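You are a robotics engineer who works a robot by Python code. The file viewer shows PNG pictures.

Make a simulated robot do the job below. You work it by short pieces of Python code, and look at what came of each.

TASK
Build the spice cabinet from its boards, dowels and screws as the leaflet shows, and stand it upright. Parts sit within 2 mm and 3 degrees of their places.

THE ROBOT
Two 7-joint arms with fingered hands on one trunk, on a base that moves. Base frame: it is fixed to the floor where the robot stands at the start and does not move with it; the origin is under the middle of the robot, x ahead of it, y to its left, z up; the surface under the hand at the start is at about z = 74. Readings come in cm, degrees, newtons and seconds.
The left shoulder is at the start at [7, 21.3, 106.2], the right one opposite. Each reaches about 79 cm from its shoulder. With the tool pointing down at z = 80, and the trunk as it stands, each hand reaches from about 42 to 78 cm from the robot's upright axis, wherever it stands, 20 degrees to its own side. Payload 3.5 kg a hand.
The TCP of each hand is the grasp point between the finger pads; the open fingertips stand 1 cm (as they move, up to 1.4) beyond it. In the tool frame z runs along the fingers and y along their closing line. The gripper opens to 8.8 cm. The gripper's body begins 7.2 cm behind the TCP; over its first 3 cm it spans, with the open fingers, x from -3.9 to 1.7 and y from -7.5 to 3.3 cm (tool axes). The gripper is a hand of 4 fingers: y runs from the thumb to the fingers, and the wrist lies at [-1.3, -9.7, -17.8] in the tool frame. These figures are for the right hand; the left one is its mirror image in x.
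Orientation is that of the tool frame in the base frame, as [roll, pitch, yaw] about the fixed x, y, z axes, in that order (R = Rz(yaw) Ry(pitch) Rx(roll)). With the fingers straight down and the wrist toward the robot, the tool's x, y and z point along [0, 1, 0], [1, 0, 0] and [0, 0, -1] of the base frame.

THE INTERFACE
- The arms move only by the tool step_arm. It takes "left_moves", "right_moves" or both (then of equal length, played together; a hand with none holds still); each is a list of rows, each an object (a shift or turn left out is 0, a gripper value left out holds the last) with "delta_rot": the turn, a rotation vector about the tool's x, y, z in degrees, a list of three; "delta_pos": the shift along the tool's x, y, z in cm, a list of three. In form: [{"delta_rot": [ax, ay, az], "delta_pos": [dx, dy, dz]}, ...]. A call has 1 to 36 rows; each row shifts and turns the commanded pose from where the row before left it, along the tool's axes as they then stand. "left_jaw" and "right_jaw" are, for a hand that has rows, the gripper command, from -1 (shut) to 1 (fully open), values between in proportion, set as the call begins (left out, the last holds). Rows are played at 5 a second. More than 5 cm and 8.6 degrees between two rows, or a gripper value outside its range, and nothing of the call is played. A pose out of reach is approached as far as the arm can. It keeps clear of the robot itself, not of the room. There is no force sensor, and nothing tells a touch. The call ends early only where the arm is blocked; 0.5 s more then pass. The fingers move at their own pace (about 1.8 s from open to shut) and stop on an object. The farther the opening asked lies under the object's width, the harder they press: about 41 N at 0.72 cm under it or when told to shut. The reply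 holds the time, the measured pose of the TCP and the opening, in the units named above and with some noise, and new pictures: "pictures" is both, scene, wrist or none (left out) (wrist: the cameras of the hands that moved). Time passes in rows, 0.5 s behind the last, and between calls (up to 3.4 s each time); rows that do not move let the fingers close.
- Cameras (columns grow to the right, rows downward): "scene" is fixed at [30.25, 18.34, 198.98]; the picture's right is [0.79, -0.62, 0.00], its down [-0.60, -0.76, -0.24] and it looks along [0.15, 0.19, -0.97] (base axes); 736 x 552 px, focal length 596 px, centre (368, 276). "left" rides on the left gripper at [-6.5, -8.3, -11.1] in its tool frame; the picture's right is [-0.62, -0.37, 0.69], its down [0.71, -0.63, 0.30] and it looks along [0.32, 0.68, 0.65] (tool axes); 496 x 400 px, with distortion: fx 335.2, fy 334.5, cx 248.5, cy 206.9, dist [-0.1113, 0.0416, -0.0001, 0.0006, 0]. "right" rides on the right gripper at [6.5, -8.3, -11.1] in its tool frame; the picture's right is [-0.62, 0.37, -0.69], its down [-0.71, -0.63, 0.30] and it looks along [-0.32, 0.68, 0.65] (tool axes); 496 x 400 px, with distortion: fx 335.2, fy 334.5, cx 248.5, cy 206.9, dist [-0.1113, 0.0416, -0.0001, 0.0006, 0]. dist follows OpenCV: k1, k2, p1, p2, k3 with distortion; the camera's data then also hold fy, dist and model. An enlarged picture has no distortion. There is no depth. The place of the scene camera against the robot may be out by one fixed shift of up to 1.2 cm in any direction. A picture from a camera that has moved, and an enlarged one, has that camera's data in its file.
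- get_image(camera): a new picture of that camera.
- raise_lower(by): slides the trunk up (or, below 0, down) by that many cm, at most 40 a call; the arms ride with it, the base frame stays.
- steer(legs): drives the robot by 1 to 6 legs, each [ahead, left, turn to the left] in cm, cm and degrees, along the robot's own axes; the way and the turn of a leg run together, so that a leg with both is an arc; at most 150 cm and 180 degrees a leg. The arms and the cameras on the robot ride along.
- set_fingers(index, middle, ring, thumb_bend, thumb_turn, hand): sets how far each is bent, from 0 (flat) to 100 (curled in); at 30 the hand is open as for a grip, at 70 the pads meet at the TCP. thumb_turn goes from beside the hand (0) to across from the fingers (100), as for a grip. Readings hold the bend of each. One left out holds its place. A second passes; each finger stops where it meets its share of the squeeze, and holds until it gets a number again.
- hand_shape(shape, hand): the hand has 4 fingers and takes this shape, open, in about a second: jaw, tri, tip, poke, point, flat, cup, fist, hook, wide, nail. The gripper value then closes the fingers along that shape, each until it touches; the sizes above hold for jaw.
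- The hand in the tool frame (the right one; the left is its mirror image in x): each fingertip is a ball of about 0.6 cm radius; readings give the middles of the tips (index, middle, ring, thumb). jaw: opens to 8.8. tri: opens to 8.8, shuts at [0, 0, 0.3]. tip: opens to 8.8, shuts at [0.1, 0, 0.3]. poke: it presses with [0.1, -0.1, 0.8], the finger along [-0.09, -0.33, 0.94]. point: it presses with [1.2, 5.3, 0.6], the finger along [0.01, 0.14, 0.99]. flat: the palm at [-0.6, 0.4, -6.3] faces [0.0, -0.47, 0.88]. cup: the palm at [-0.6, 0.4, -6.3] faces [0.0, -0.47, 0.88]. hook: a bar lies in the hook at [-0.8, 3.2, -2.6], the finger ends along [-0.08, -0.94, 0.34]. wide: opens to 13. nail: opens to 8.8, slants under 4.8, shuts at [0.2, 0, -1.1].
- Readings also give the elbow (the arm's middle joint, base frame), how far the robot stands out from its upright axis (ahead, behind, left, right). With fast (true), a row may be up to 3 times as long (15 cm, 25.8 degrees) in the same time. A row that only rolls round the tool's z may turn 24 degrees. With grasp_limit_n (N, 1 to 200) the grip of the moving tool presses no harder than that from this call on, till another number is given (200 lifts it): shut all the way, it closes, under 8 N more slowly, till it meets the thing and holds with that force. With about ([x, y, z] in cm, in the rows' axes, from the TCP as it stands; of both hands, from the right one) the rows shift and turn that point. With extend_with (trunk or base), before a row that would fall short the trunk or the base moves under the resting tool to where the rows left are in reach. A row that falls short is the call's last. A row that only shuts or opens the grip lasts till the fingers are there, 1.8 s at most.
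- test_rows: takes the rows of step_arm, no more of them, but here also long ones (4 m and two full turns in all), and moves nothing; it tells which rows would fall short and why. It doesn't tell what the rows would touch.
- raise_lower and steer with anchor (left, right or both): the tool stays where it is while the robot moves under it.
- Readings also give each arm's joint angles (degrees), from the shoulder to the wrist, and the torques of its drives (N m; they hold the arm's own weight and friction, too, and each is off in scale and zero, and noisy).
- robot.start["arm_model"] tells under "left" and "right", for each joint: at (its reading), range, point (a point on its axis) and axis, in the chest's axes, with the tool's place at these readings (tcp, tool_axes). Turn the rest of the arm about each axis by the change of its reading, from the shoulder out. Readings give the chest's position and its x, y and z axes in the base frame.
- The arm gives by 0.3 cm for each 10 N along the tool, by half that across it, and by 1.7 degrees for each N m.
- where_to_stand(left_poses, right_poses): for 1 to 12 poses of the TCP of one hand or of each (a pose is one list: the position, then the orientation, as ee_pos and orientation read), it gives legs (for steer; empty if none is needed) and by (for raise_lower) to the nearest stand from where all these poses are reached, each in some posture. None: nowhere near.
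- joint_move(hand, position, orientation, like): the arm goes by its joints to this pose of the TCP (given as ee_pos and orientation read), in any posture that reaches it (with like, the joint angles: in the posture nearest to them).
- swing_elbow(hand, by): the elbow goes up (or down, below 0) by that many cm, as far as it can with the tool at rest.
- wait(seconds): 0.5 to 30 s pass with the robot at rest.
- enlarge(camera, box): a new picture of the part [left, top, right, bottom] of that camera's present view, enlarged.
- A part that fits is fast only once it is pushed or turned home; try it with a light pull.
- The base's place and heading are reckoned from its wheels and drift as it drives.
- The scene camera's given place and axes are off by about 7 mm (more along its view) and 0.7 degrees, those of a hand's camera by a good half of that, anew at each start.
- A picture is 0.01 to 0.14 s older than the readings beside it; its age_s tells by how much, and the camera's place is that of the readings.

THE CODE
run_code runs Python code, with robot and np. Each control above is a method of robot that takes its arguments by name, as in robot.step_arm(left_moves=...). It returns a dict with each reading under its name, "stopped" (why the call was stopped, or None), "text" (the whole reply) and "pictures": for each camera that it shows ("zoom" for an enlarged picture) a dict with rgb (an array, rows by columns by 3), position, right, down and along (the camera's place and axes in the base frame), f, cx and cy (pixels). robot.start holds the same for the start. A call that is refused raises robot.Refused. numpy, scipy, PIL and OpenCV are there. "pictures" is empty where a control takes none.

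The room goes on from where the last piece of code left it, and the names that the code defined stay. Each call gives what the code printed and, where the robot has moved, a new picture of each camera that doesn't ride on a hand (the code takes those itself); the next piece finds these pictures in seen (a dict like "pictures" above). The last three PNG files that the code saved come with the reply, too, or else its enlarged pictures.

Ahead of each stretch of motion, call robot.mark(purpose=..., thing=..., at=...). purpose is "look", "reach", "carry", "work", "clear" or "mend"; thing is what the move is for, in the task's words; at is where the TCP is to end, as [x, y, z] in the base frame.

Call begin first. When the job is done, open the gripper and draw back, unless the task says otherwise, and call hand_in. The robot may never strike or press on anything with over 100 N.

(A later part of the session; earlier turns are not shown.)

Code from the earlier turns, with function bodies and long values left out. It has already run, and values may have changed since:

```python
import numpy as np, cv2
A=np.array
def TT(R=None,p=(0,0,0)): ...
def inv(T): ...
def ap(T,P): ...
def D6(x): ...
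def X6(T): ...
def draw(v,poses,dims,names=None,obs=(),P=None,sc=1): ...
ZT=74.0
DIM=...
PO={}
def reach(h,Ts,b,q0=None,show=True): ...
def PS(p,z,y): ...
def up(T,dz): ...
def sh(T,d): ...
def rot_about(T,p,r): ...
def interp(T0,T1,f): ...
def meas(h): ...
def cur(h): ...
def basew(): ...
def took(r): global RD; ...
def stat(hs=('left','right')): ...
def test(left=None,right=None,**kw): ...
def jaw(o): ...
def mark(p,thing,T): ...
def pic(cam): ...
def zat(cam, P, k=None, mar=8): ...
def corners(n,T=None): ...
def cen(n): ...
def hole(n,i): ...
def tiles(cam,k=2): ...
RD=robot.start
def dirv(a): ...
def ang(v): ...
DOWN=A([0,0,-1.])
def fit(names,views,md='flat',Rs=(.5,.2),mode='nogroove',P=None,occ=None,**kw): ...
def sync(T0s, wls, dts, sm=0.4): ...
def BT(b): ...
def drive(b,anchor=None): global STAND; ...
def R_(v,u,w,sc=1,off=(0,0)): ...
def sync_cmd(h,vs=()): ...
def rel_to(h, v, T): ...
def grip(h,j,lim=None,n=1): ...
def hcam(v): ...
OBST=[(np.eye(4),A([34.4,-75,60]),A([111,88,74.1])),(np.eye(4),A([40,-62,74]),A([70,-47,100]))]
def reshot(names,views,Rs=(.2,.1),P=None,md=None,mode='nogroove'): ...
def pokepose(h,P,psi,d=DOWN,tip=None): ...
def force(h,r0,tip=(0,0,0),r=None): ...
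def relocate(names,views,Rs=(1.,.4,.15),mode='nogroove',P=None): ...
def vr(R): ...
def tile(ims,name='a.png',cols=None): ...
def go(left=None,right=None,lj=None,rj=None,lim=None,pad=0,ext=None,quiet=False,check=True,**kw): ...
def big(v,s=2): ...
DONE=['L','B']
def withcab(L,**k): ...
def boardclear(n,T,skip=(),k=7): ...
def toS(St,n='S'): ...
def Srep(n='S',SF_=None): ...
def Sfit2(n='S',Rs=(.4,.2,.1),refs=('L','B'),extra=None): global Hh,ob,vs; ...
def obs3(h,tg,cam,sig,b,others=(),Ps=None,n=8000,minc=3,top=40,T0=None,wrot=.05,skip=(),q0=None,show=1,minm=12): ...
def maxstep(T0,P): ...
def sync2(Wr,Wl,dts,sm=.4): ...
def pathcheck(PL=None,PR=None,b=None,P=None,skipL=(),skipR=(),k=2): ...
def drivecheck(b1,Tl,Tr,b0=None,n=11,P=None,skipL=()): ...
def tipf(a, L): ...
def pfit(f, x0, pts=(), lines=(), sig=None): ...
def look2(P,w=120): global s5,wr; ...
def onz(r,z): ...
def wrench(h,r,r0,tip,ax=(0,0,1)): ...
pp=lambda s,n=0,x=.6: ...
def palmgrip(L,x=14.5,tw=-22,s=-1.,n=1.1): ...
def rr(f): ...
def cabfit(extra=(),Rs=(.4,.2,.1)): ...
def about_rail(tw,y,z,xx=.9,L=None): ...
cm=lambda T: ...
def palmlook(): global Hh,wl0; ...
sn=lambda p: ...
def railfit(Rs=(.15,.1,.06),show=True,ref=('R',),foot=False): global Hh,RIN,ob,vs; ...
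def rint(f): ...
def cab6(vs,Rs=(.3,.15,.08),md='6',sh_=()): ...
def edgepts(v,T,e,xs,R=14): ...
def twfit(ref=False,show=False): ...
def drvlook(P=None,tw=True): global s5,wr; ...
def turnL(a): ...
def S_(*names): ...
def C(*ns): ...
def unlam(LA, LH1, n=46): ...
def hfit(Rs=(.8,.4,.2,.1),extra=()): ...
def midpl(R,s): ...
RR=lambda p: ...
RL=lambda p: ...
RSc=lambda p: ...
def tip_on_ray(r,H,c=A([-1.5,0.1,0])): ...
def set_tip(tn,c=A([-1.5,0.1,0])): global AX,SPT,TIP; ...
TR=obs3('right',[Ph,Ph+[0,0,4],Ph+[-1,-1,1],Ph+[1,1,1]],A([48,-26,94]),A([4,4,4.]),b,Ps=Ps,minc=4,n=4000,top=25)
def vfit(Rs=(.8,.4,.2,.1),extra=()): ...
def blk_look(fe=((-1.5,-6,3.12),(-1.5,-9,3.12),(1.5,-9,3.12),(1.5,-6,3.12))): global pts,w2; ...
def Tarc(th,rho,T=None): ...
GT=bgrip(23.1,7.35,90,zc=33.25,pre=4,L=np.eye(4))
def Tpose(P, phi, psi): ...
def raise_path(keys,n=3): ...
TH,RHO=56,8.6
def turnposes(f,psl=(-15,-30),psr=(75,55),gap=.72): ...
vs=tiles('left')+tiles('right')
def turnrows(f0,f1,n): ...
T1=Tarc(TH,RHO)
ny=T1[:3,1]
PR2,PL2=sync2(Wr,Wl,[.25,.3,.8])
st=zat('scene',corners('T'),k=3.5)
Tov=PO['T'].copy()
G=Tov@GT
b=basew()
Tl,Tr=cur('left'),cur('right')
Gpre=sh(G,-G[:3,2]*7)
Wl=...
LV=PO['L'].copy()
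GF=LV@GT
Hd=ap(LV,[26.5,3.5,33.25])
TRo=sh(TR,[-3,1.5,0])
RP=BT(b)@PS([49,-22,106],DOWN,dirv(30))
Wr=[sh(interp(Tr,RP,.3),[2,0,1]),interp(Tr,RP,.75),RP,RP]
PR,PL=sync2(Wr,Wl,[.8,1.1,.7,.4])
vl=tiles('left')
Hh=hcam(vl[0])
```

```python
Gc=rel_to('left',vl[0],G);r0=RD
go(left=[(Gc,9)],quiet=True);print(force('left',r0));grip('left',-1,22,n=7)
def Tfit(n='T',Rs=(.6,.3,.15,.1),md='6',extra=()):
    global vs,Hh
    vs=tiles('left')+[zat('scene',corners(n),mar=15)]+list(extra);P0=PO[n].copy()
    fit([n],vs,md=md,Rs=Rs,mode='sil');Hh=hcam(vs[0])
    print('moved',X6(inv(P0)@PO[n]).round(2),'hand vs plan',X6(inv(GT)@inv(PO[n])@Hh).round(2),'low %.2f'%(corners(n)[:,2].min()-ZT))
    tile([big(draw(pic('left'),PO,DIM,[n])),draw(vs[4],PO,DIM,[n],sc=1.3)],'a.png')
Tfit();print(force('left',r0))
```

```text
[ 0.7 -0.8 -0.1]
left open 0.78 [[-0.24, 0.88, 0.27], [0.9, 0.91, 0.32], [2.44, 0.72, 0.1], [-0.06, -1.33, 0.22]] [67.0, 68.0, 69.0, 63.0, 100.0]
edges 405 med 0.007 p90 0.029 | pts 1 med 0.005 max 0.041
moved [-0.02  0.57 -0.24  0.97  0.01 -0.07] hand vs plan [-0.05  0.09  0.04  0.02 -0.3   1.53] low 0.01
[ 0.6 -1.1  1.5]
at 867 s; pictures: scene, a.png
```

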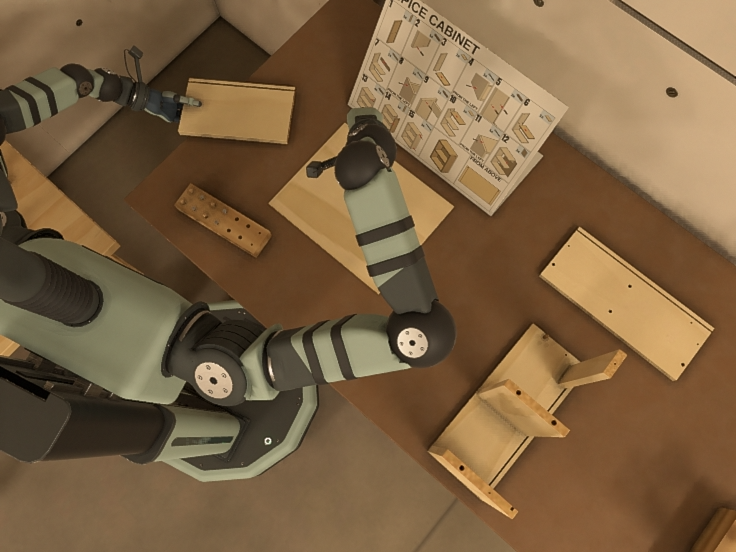

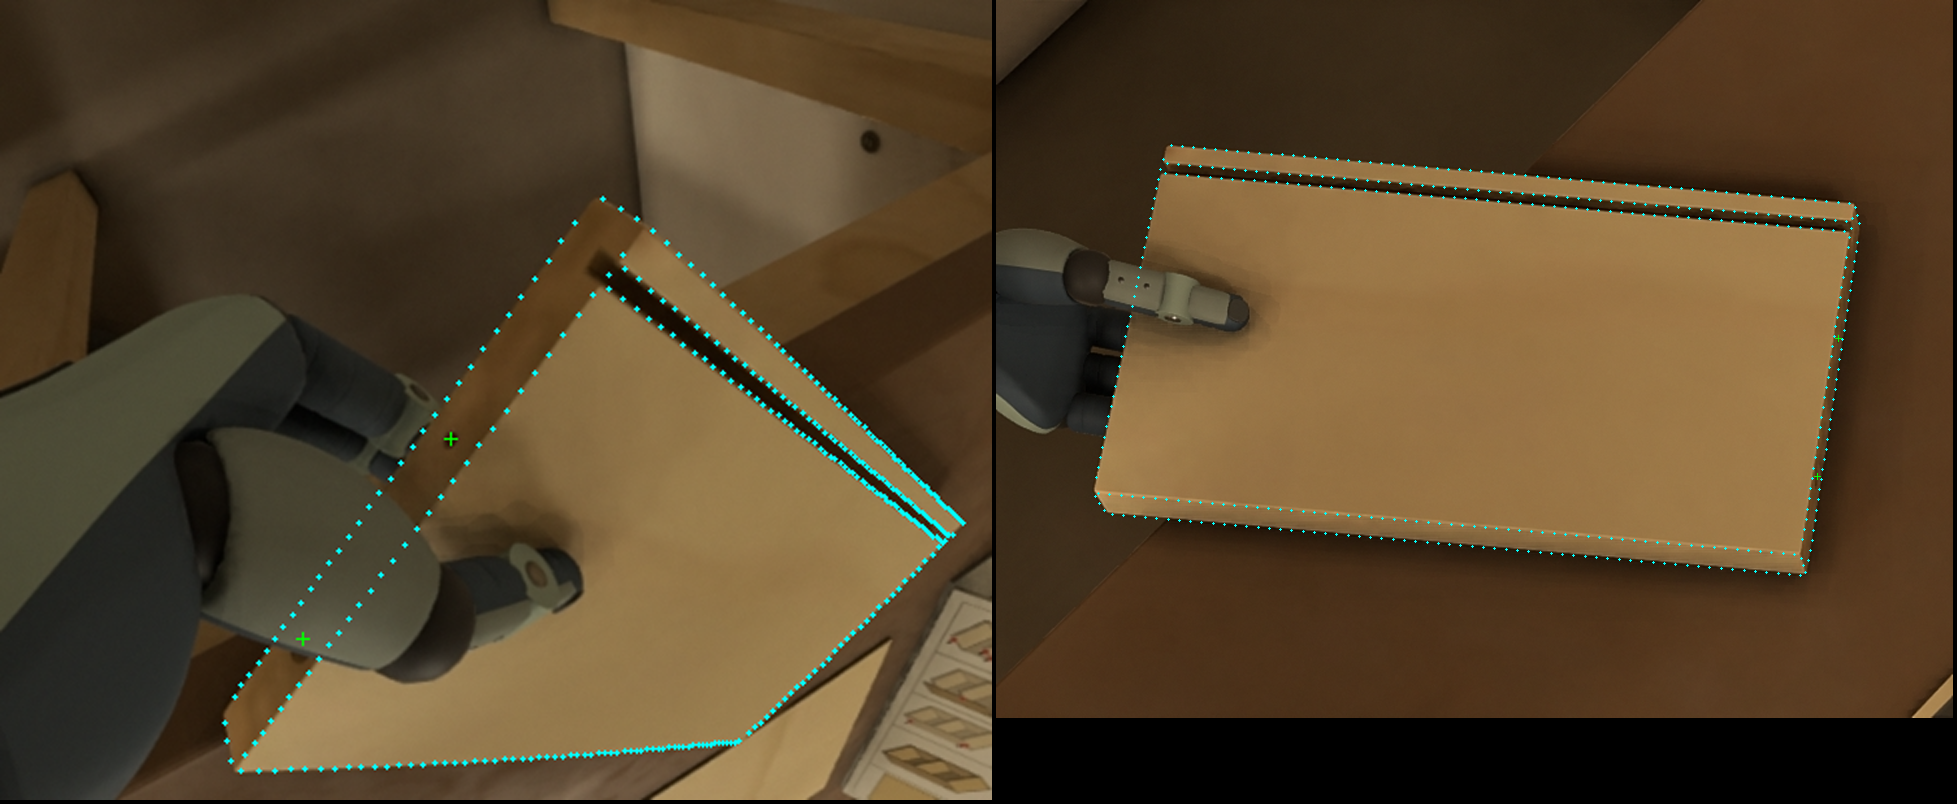

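```python
Gc=cur('left');Tg=PO['T'].copy();INH_T=inv(Gc)@Tg;psi0=ang(-Tov[:3,0]);print(psi0)
def pivT(phi): return rot_about(Gc,ap(Tov,[1.5,7,34]),Tov[:3,1]*phi)
print(pivT(30)[:3,3],pivT(55)[:3,3])
Cm=inv(G)@Gc
Wl=[pivT(8),pivT(22),pivT(38),up(pivT(55),.5)]+[Tpose(A(k[:3],float),k[3],k[4])@Cm for k in([65,80,99,72,-72],[62,76,102,83,-112],[61,71,102,88,-152],[61,67,102,90,-180])]
PL=sync([Gc],[Wl],[.45,.5,.55,.6,.7,1.1,1.1,.9])[0];print(len(PL),maxstep(Gc,PL))
print([round(boardclear('T',T@INH_T),1) for T in PL[::2]]);pathcheck(PL,skipL=('T',));test(left=PL)
```

```text
-54.97529015622513
[63.90655263 87.78023557 85.40205178] [67.65252923 82.43533407 92.00795554]
32 (np.float64(2.178333028812612), np.float64(7.414158455188515))
[0.0, 0.0, 0.0, 0.0, 0.0, 0.2, 1.6, 3.7, 4.7, 5.5, 6.2, 6.3, 6.2, 6.3, 6.1, 6.1]
margin L [66, 62, 51, 41, 38, 36, 23, 15, 15, 17, 19, 21, 21, 23, 25, 27, 27]
margin R [21, 21, 21, 21, 21, 21, 21, 21, 21, 21, 21, 21, 21, 21, 21, 21, 21]
world L [1, 1, 2, 5, 9, 13, 17, 21, 23, 25, 26, 26, 26, 26, 25, 25, 25]
world R [21, 21, 21, 21, 21, 21, 21, 21, 21, 21, 21, 21, 21, 21, 21, 21, 21]
pair [49, 47, 44, 40, 36, 31, 27, 24, 22, 19, 17, 16, 14, 13, 13, 13, 13]
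32 rows: every row is in reach
left fingertips at the last pose, as now bent (base frame): [[49.3, 76.4, 101.4], [49.2, 77.5, 101.4], [48.9, 79.0, 101.6], [47.1, 76.3, 101.6]]
at 867 s; pictures: scene
```

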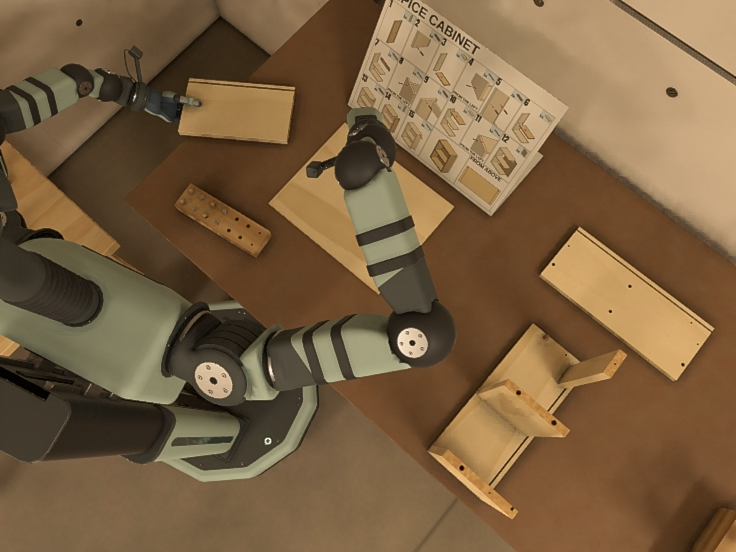

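```python
Wl=[pivT(8),pivT(22),pivT(38),up(pivT(55),.5)]+[Tpose(A(k[:3],float),k[3],k[4])@Cm for k in([66,81,99,72,-72],[64,82,102,83,-110],[62,85,102,88,-145],[61,89,102,90,-168])]
PL=sync([Gc],[Wl],[.45,.5,.55,.6,.7,1.1,1.,.8])[0];print(len(PL),maxstep(Gc,PL))
print([round(boardclear('T',T@INH_T),1) for T in PL[::2]]);pathcheck(PL,skipL=('T',));test(left=PL)
for bb in([10,-7,-3,110],[8,-6,-6,110],[10,-9,0,110]):
    M=BT(bb)@inv(BT(basew()));print(bb,(M@PL[-1])[:3,3].round(1),corners('T',M@PL[-1]@INH_T).min(0).round(1),(M@cur('right'))[:3,3].round(1))
    print(round(reach('left',[M@PL[-1],sh(GF,[2,12,6]),up(GF,3),GF],bb,show=False)),[round(reach('left',[pokepose('left',Hd+[0,0,z],ps) for z in(2,-3)],bb,show=False)) for ps in(0,-30)],round(reach('right',[TRo],bb,show=False)))
drivecheck([8,-6,-6],PL[-1],cur('right'),skipL=('T',))
```

```text
31 (np.float64(2.1770829577730155), np.float64(7.066614454942381))
[0.0, 0.0, 0.0, 0.0, 0.0, 0.2, 1.6, 3.7, 4.7, 5.5, 6.2, 6.3, 6.3, 6.3, 6.3, 6.3]
margin L [66, 62, 51, 41, 38, 36, 23, 14, 15, 18, 23, 23, 23, 23, 24, 25]
margin R [21, 21, 21, 21, 21, 21, 21, 21, 21, 21, 21, 21, 21, 21, 21, 21]
world L [1, 1, 2, 5, 9, 13, 17, 21, 23, 25, 26, 26, 26, 27, 27, 27]
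world R [21, 21, 21, 21, 21, 21, 21, 21, 21, 21, 21, 21, 21, 21, 21, 21]
pair [49, 47, 44, 40, 36, 31, 27, 25, 24, 23, 22, 23, 25, 28, 31, 33]
31 rows: every row is in reach
left fingertips at the last pose, as now bent (base frame): [[45.5, 98.3, 101.5], [45.2, 99.3, 101.5], [44.5, 100.7, 101.7], [43.4, 97.7, 101.6]]
[10, -7, -3, 110] [ 65.6  12.8 101.8] [64.2  6.  80.4] [ 57.8 -31.5 106. ]
25 [29, 42] 21
[8, -6, -6, 110] [ 64.6  10.8 101.8] [62.8  4.1 80.4] [ 54.4 -33.  106. ]
25 [30, 45] 28
[10, -9, 0, 110] [ 64.5  13.7 101.8] [63.5  6.9 80.4] [ 59. -31. 106.]
25 [31, 45] 18
[[27 27 27 26 25 25 25 25 21 16 11]
 [21 17 13 11 11  8  7  5  6 13 12]
 [14 15 15 15 14 14 13 12 11 10  8]]
at 867 s; pictures: scene
```

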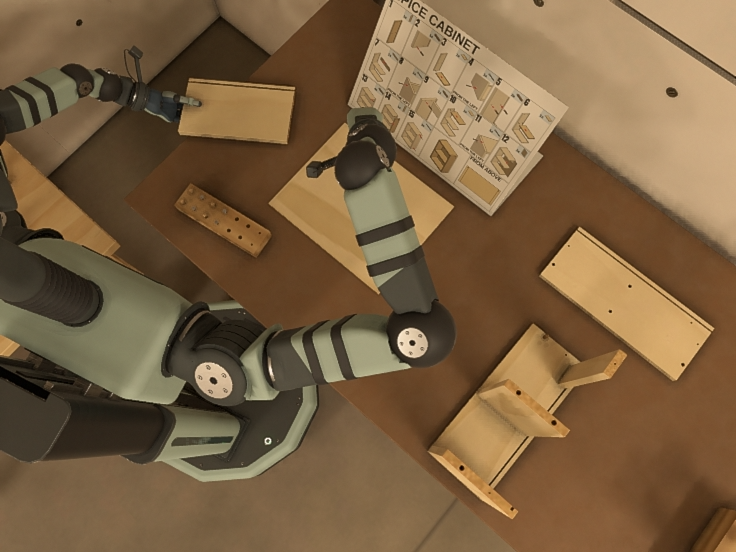

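```python
mark('carry','top board',GF)
go(left=PL);print(RD['left_fingertips'])
PO['T']=cur('left')@INH_T
Tfit(Rs=(1.2,.6,.3,.15,.1),extra=tiles('right'))
```

```text
left t 873 p [ 61.14  89.06 101.62] dp [ 0.21 -0.02 -0.22] dr [-0.2  -0.01 -0.2 ] open 0.66 q [153, 30, 26, 107, 33, -12, -28] elb [ 25.  93. 132.]
[[-0.24, 0.95, 0.32], [1.03, 0.76, 0.32], [2.32, 0.6, -0.06], [-0.07, -1.28, 0.2]]
edges 419 med 0.014 p90 0.071 | pts 1 med 0.009 max 0.037
moved [-0.89  1.9   0.12  2.43  0.76 -1.41] hand vs plan [-0.13  0.22 -0.05  1.28  1.11  3.77] low 5.92
at 873 s; pictures: scene, a.png
```

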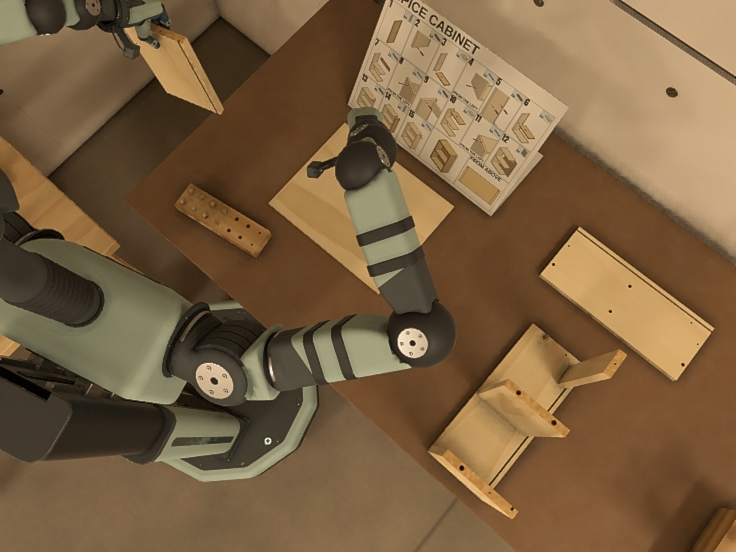

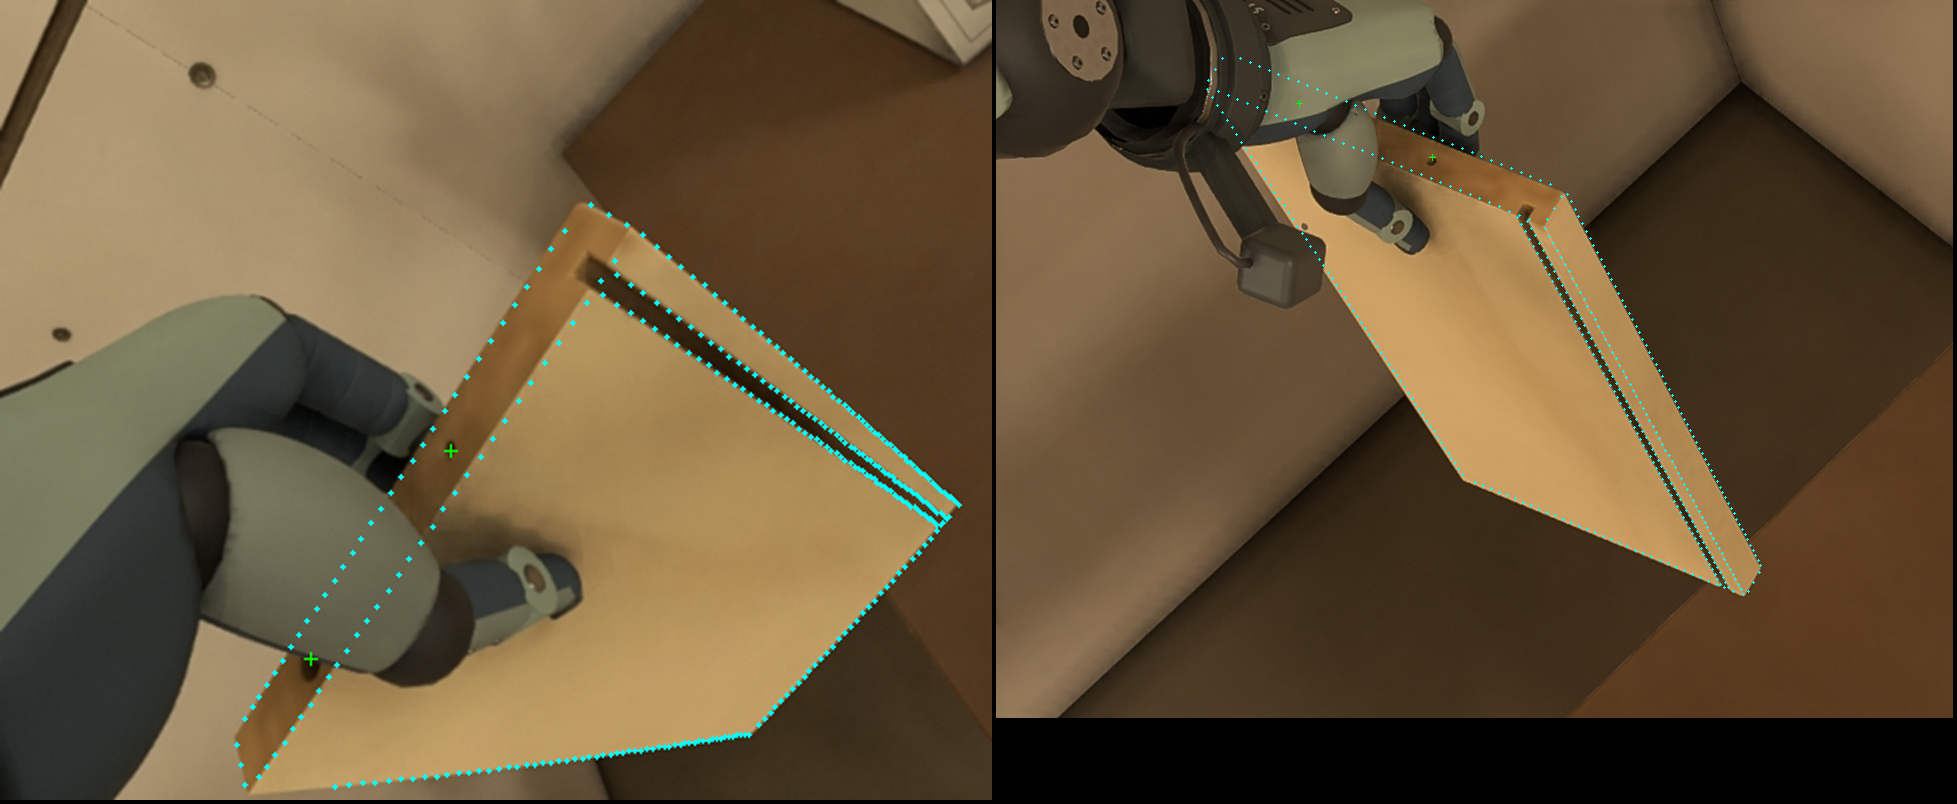

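```python
INH_T=inv(Hh)@PO['T'];bP=[10,-7,-3]
drive(bP);stat();print(RD['left_fingertips'])
PO['T']=meas('left')@INH_T
s=zat('scene',np.vstack([corners(n) for n in DONE+['T']]),mar=15)
vs=tiles('left')+tiles('right');ob=relocate(['L','S','B','Ra','R'],vs,Rs=(1.5,.7,.3,.15),mode='sil')
PO['T']=hcam(vs[0])@INH_T
tile([big(draw(pic('left'),PO,DIM)),big(draw(pic('right'),PO,DIM))],'a.png')
```

```text
base [ 10.1  -8.   -3.3 109.9]
left t 877 p [ 65.8   10.98 101.67] dp [-0.03 -0.51 -0.17] dr [-0.17  0.15 -0.4 ] open 0.65 q [153, 30, 26, 107, 33, -12, -27] elb [ 33.  26. 132.]
right t 877 p [ 57.2 -33.3 106.1] dp [-0.5  -0.53  0.1 ] dr [-0.04  0.09 -0.2 ] open 0.0 q [132, 58, 80, 109, 72, -14, -62] elb [ 28. -54. 122.]
[[-0.24, 0.95, 0.32], [0.88, 0.84, 0.43], [2.22, 0.72, 0.1], [0.19, -1.3, 0.15]]
edges 460 med 0.017 p90 0.072 | pts 7 med 0.008 max 0.028
stand 16 shift at work [ 0.28 -0.02 -0.  ] yaw 0.01 [0.05 0.05 0.07]
at 877 s; pictures: scene, a.png
```

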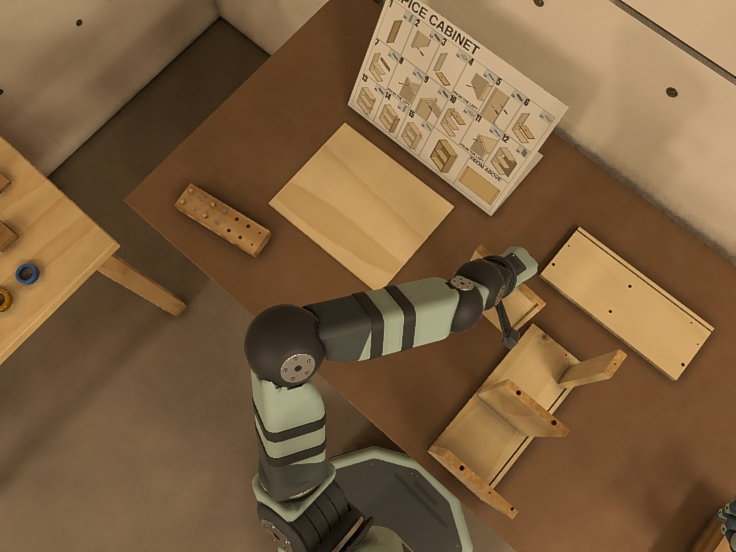

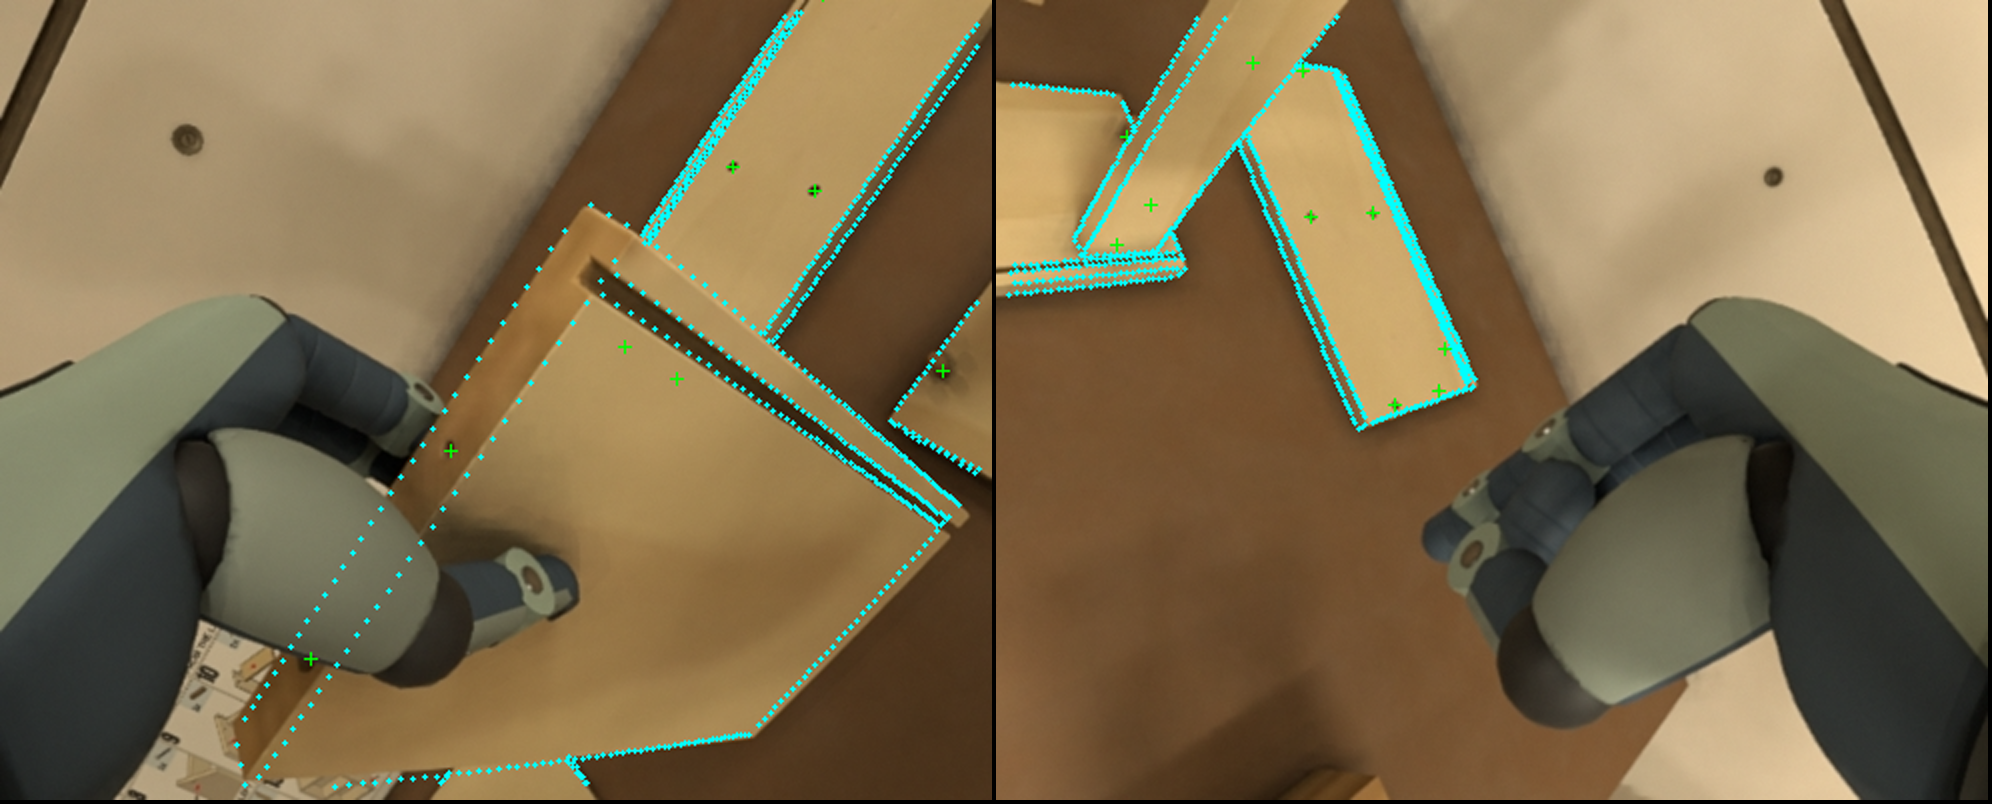

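```python
sync_cmd('left',vs);sync_cmd('right',vs);hfit(Rs=(.2,.1));LV=PO['L'].copy();SF=LV.copy();b=basew()
Tfit(Rs=(.8,.4,.2,.1));INH_T=inv(Hh)@PO['T']
Ph=hole('L',1);Pw=withcab(LV,T=up(LV,3))
tg=[Ph+[-.8,0,0],ap(LV,[5,0,32.4]),ap(LV,[5,14.1,33.25]),ap(LV,[14,0,32.4]),ap(LV,[1.5,-.1,32.4])]
Pw['T']=sh(LV,[.3,0,3])
TRo=obs3('right',tg,A([50,-27,92]),A([4,4,4.]),b,Ps=[Pw],minc=3,n=4000,top=25,T0=sh(TR,[-3,1.5,0]),skip=('T',),minm=18)
Ss=[sh(LV,[2,13,4.3]),sh(LV,[2.2,5,4]),sh(LV,[1.8,0,3.6])]
Wl=[toS(S,'T') for S in Ss];T0=cur('right')
PR,PL=sync2([interp(T0,TRo,.4),interp(T0,TRo,.8),TRo],Wl,[.9,.8,.8]);pathcheck(PL,PR,skipL=('T',));print([round(boardclear('T',T@inv(cur('left'))@PO['T'],k=15),1) for T in PL]);test(left=PL,right=PR)
```

```text
cab moved [ 0.    0.   -0.02  0.11  0.    0.  ] origin [37.36  1.84 73.98]
edges 358 med 0.023 p90 0.059 | pts 1 med 0.045 max 0.070
moved [ 0.68 -1.03 -0.17 -1.74 -1.23 -0.14] hand vs plan [-0.21  0.15 -0.07  0.09  1.35  2.01] low 5.84
25 TCP [ 63.2 -21.2  82.8] z [ 0.14  0.63 -0.76] y [0.89 0.26 0.38] cam [ 51.5 -25.6  91.5] rot 18
 q [ 75.  57.  75. 103.  -2.   2. -70.] err 0.0 mar 41 elb [ 33. -54. 104.] wr [ 53. -36.  92.]
margin L [26, 27, 30, 31, 31, 31, 31, 30]
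margin R [21, 27, 28, 28, 31, 35, 38, 41]
world L [11, 11, 12, 12, 10, 7, 4, 3]
world R [12, 12, 10, 6, 2, -1, -2, -2]
pair [33, 31, 28, 25, 23, 21, 20, 19]
[5.1, 4.9, 4.6, 4.5, 4.4, 4.3, 4.2, 4.2, 4.1, 3.2, 2.4, 2.2, 2.1, 2.0, 2.0]
15 rows: every row is in reach
left fingertips at the last pose, as now bent (base frame): [[72.7, 6.2, 100.4], [72.6, 7.4, 100.3], [72.4, 8.8, 100.7], [70.5, 6.5, 100.5]]
right fingertips at the last pose, as now bent (base frame): [[65.0, -10.0, 82.8], [65.5, -13.3, 85.3], [65.9, -14.7, 85.0], [64.7, -12.1, 85.6]]
at 877 s; pictures: scene, a.png
```

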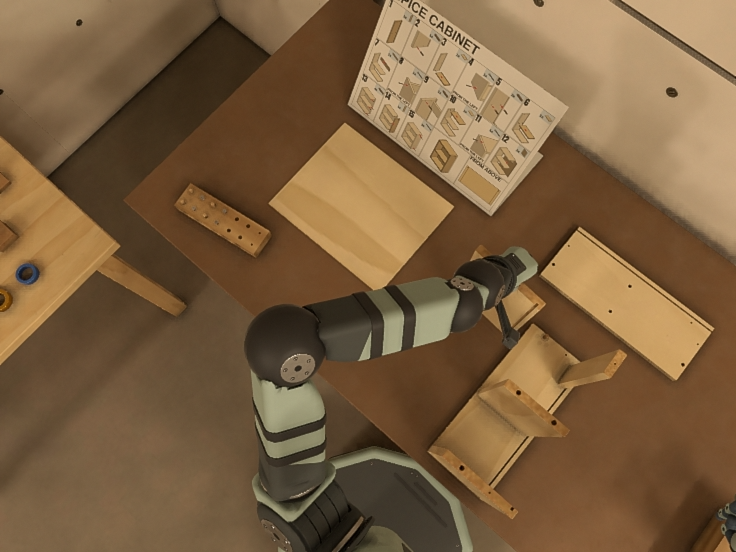

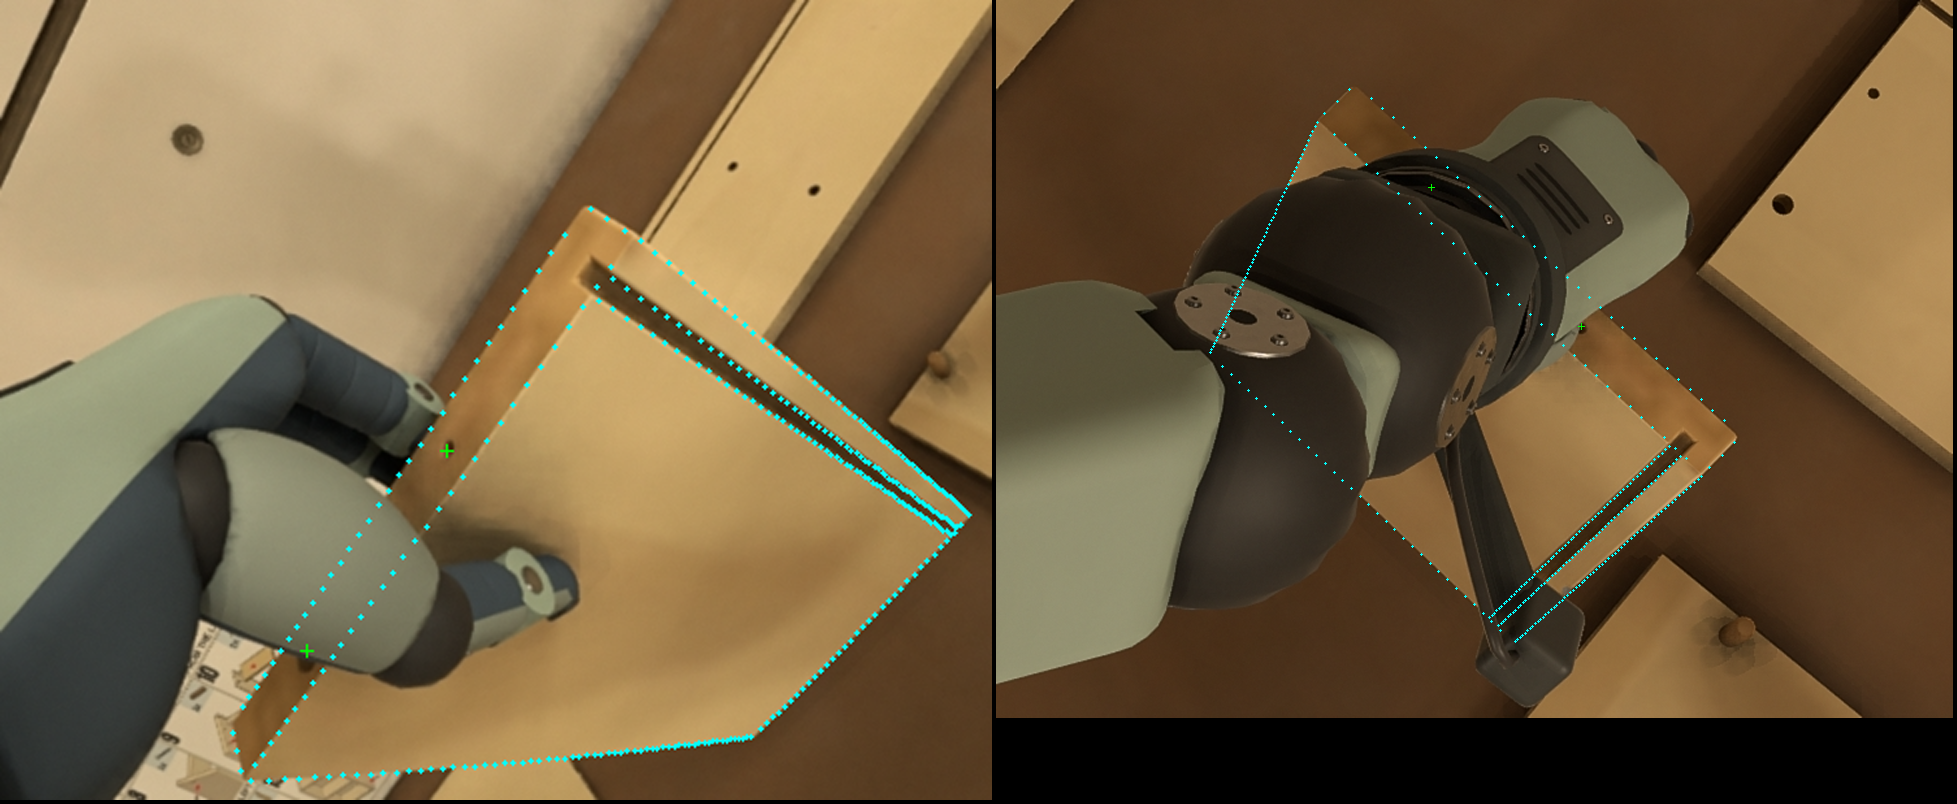

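```python
OBST[1]=(np.eye(4),A([46,-57,74.]),A([68,-46.5,81.5]));OBST.append((np.eye(4),A([50.3,-54,81.]),A([63.5,-48.7,98.])))
TRo=sh(TRo,[-1,.5,1]);PR,PL=sync2([interp(T0,TRo,.4),interp(T0,TRo,.8),TRo],Wl,[.9,.8,.9]);pathcheck(PL,PR,skipL=('T',))
go(left=PL,right=PR)
PO['T']=meas('left')@INH_T
Sfit2('T',Rs=(.6,.3,.15,.1),refs=('L','Ra','S'),extra=[Ph,Ph+[0,0,4]]);Srep('T')
tile([big(draw(pic('left'),PO,DIM,['T','L','Ra'])),big(draw(pic('right'),PO,DIM,['T','L','Ra']))],'b.png')
```

```text
margin L [26, 28, 30, 31, 31, 31, 31, 30]
margin R [21, 27, 27, 27, 29, 32, 35, 37]
world L [11, 12, 13, 12, 9, 6, 4, 3]
world R [14, 15, 13, 9, 6, 5, 5, 5]
pair [33, 30, 27, 25, 22, 20, 19, 18]
left t 881 p [ 72.42  -5.9  100.87] dp [-0.09  0.04  0.08] dr [ 0.1  -0.14 -0.25] open 0.67 q [137, 1, 37, 80, 38, -17, -10] elb [ 40.  10. 130.]
right t 881 p [ 62.35 -20.59  84.07] dp [0.1  0.1  0.25] dr [-0.25 -0.2   0.22] open 0.0 q [81, 57, 70, 108, -4, 4, -68] elb [ 33. -54. 106.]
edges 340 med 0.020 p90 0.042 | pts 0 med 0.000 max 0.000
edges 440 med 0.036 p90 0.105 | pts 1 med 0.008 max 0.037
picture scaled by 0.8929
pose [ 4.52 -0.24  1.02 -0.48 -1.55 -0.08]
hand in S [23.26  7.54 33.6 ] [ 64.22 -69.49 -64.97]
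0 [ 1.02 -0.05  3.63]
1 [ 0.97 -0.05  3.63]
at 881 s; pictures: scene, a.png, b.png
```

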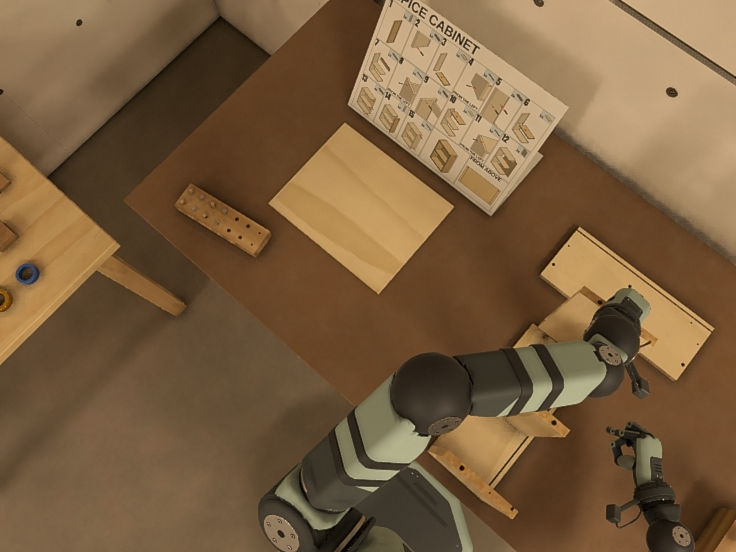

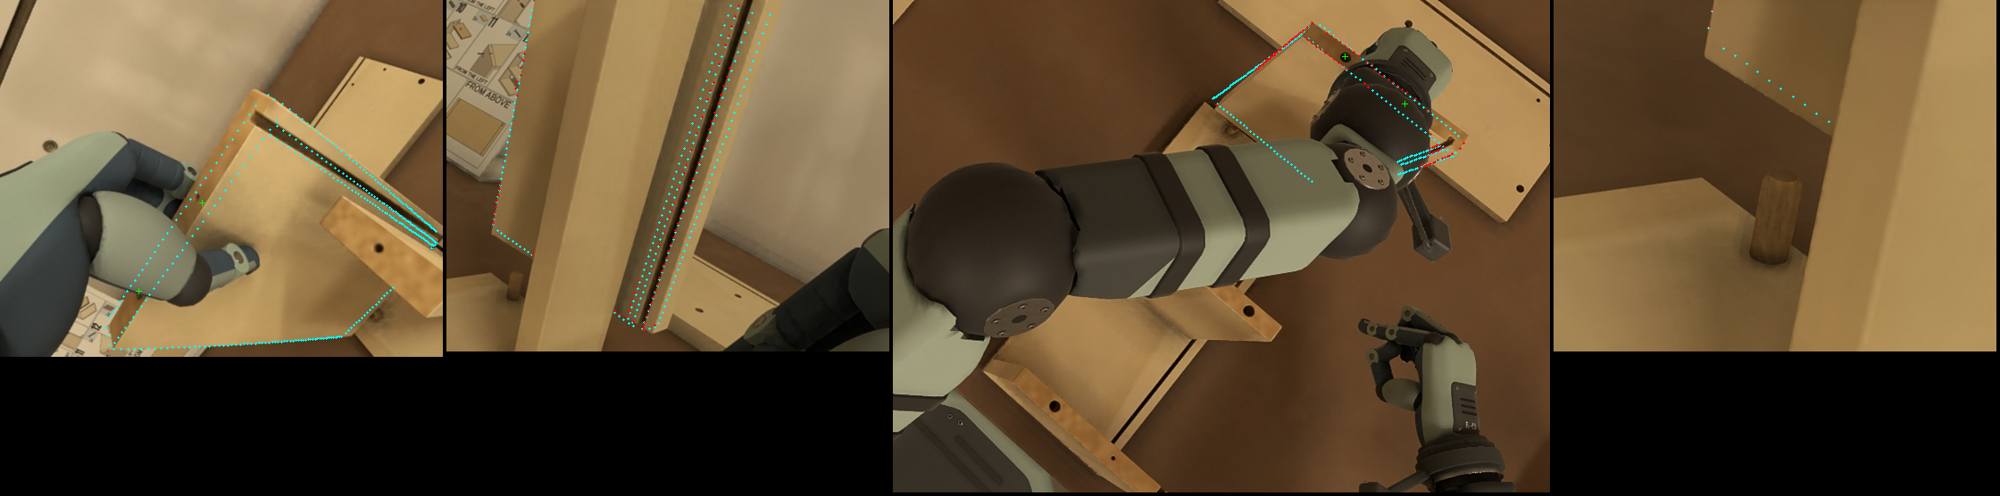

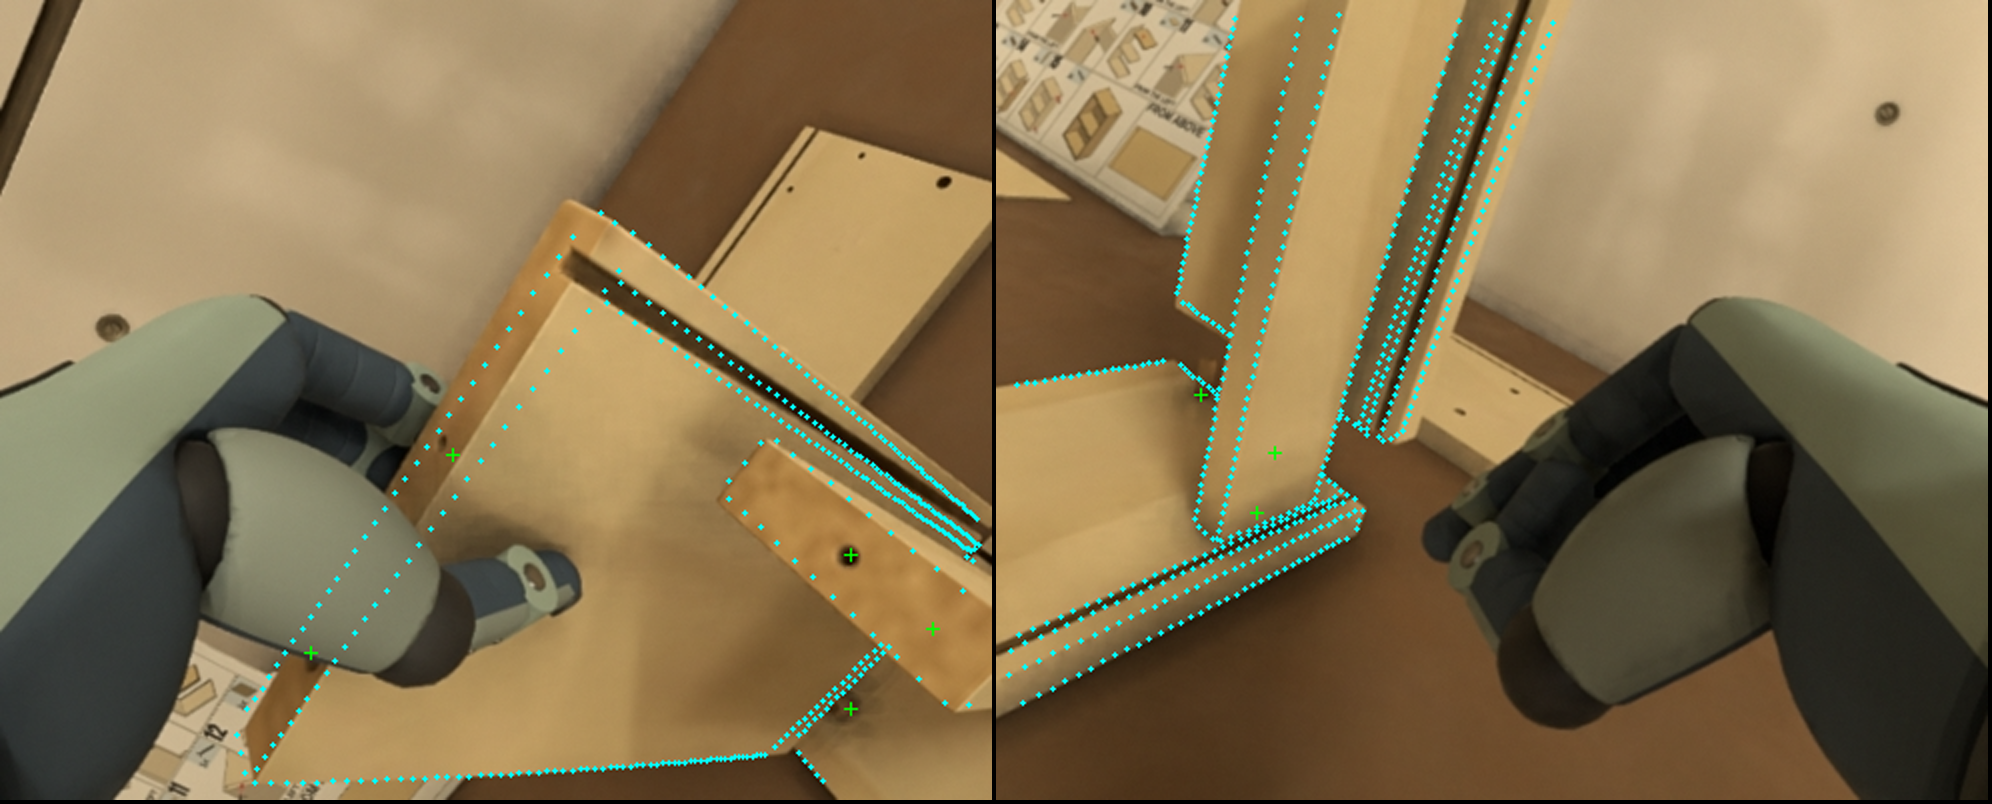

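```python
wl=pic('left');wr=pic('right');reshot(['L','Ra','S'],[wr],mode='sil')
P0=PO['T'].copy();c0=TT(None,[14,7,33.25]);fT=lambda x:P0@c0@D6(x)@inv(c0)
x,Tn=pfit(fT,np.zeros(6),pts=[(wl,2,(568,199),[26.5,14,34]),(wl,2,(442,440),[26.5,9,33.25]),(wl,2,(793,748),[1.5,0,32.5]),(wl,2,(255,780),[26.5,0,32.5]),(wr,2,(1176-996,306),[1.5,0,32.5]),(wr,2,(1418-996,437),[1.5,14,34]),(wr,2,(1392-996,443),[1.5,14,32.5])])
PO['T']=Tn
Sfit2('T',Rs=(.15,.1,.08),refs=('L','Ra','S'),extra=[Ph,Ph+[0,0,4]]);Srep('T');print(X6(inv(GT)@inv(PO['T'])@Hh).round(2),RD['left_fingertips'])
tile([big(draw(pic('left'),PO,DIM,['T','L','Ra'])),big(draw(pic('right'),PO,DIM,['T','L','Ra']))],'b.png')
```

```text
edges 278 med 0.028 p90 0.069 | pts 0 med 0.000 max 0.000
[ 0.18  0.51 -0.18  0.86 -1.48 -2.33] res 0.16
edges 456 med 0.026 p90 0.071 | pts 0 med 0.000 max 0.000
edges 802 med 0.015 p90 0.070 | pts 2 med 0.035 max 0.055
picture scaled by 0.8929
pose [ 5.17  1.96  0.39  1.91 -2.77 -1.75]
hand in S [23.2   7.47 33.37] [ 62.56 -68.46 -62.43]
0 [ 0.52 -0.83  3.65]
1 [ 0.71 -0.82  3.81]
[-0.11  0.13 -0.1  -2.91  3.23  4.15] [[-0.81, 0.89, 0.35], [0.92, 0.8, 0.38], [2.22, 0.72, 0.1], [0.0, -1.29, 0.09]]
at 881 s; pictures: a.png, b.png
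```

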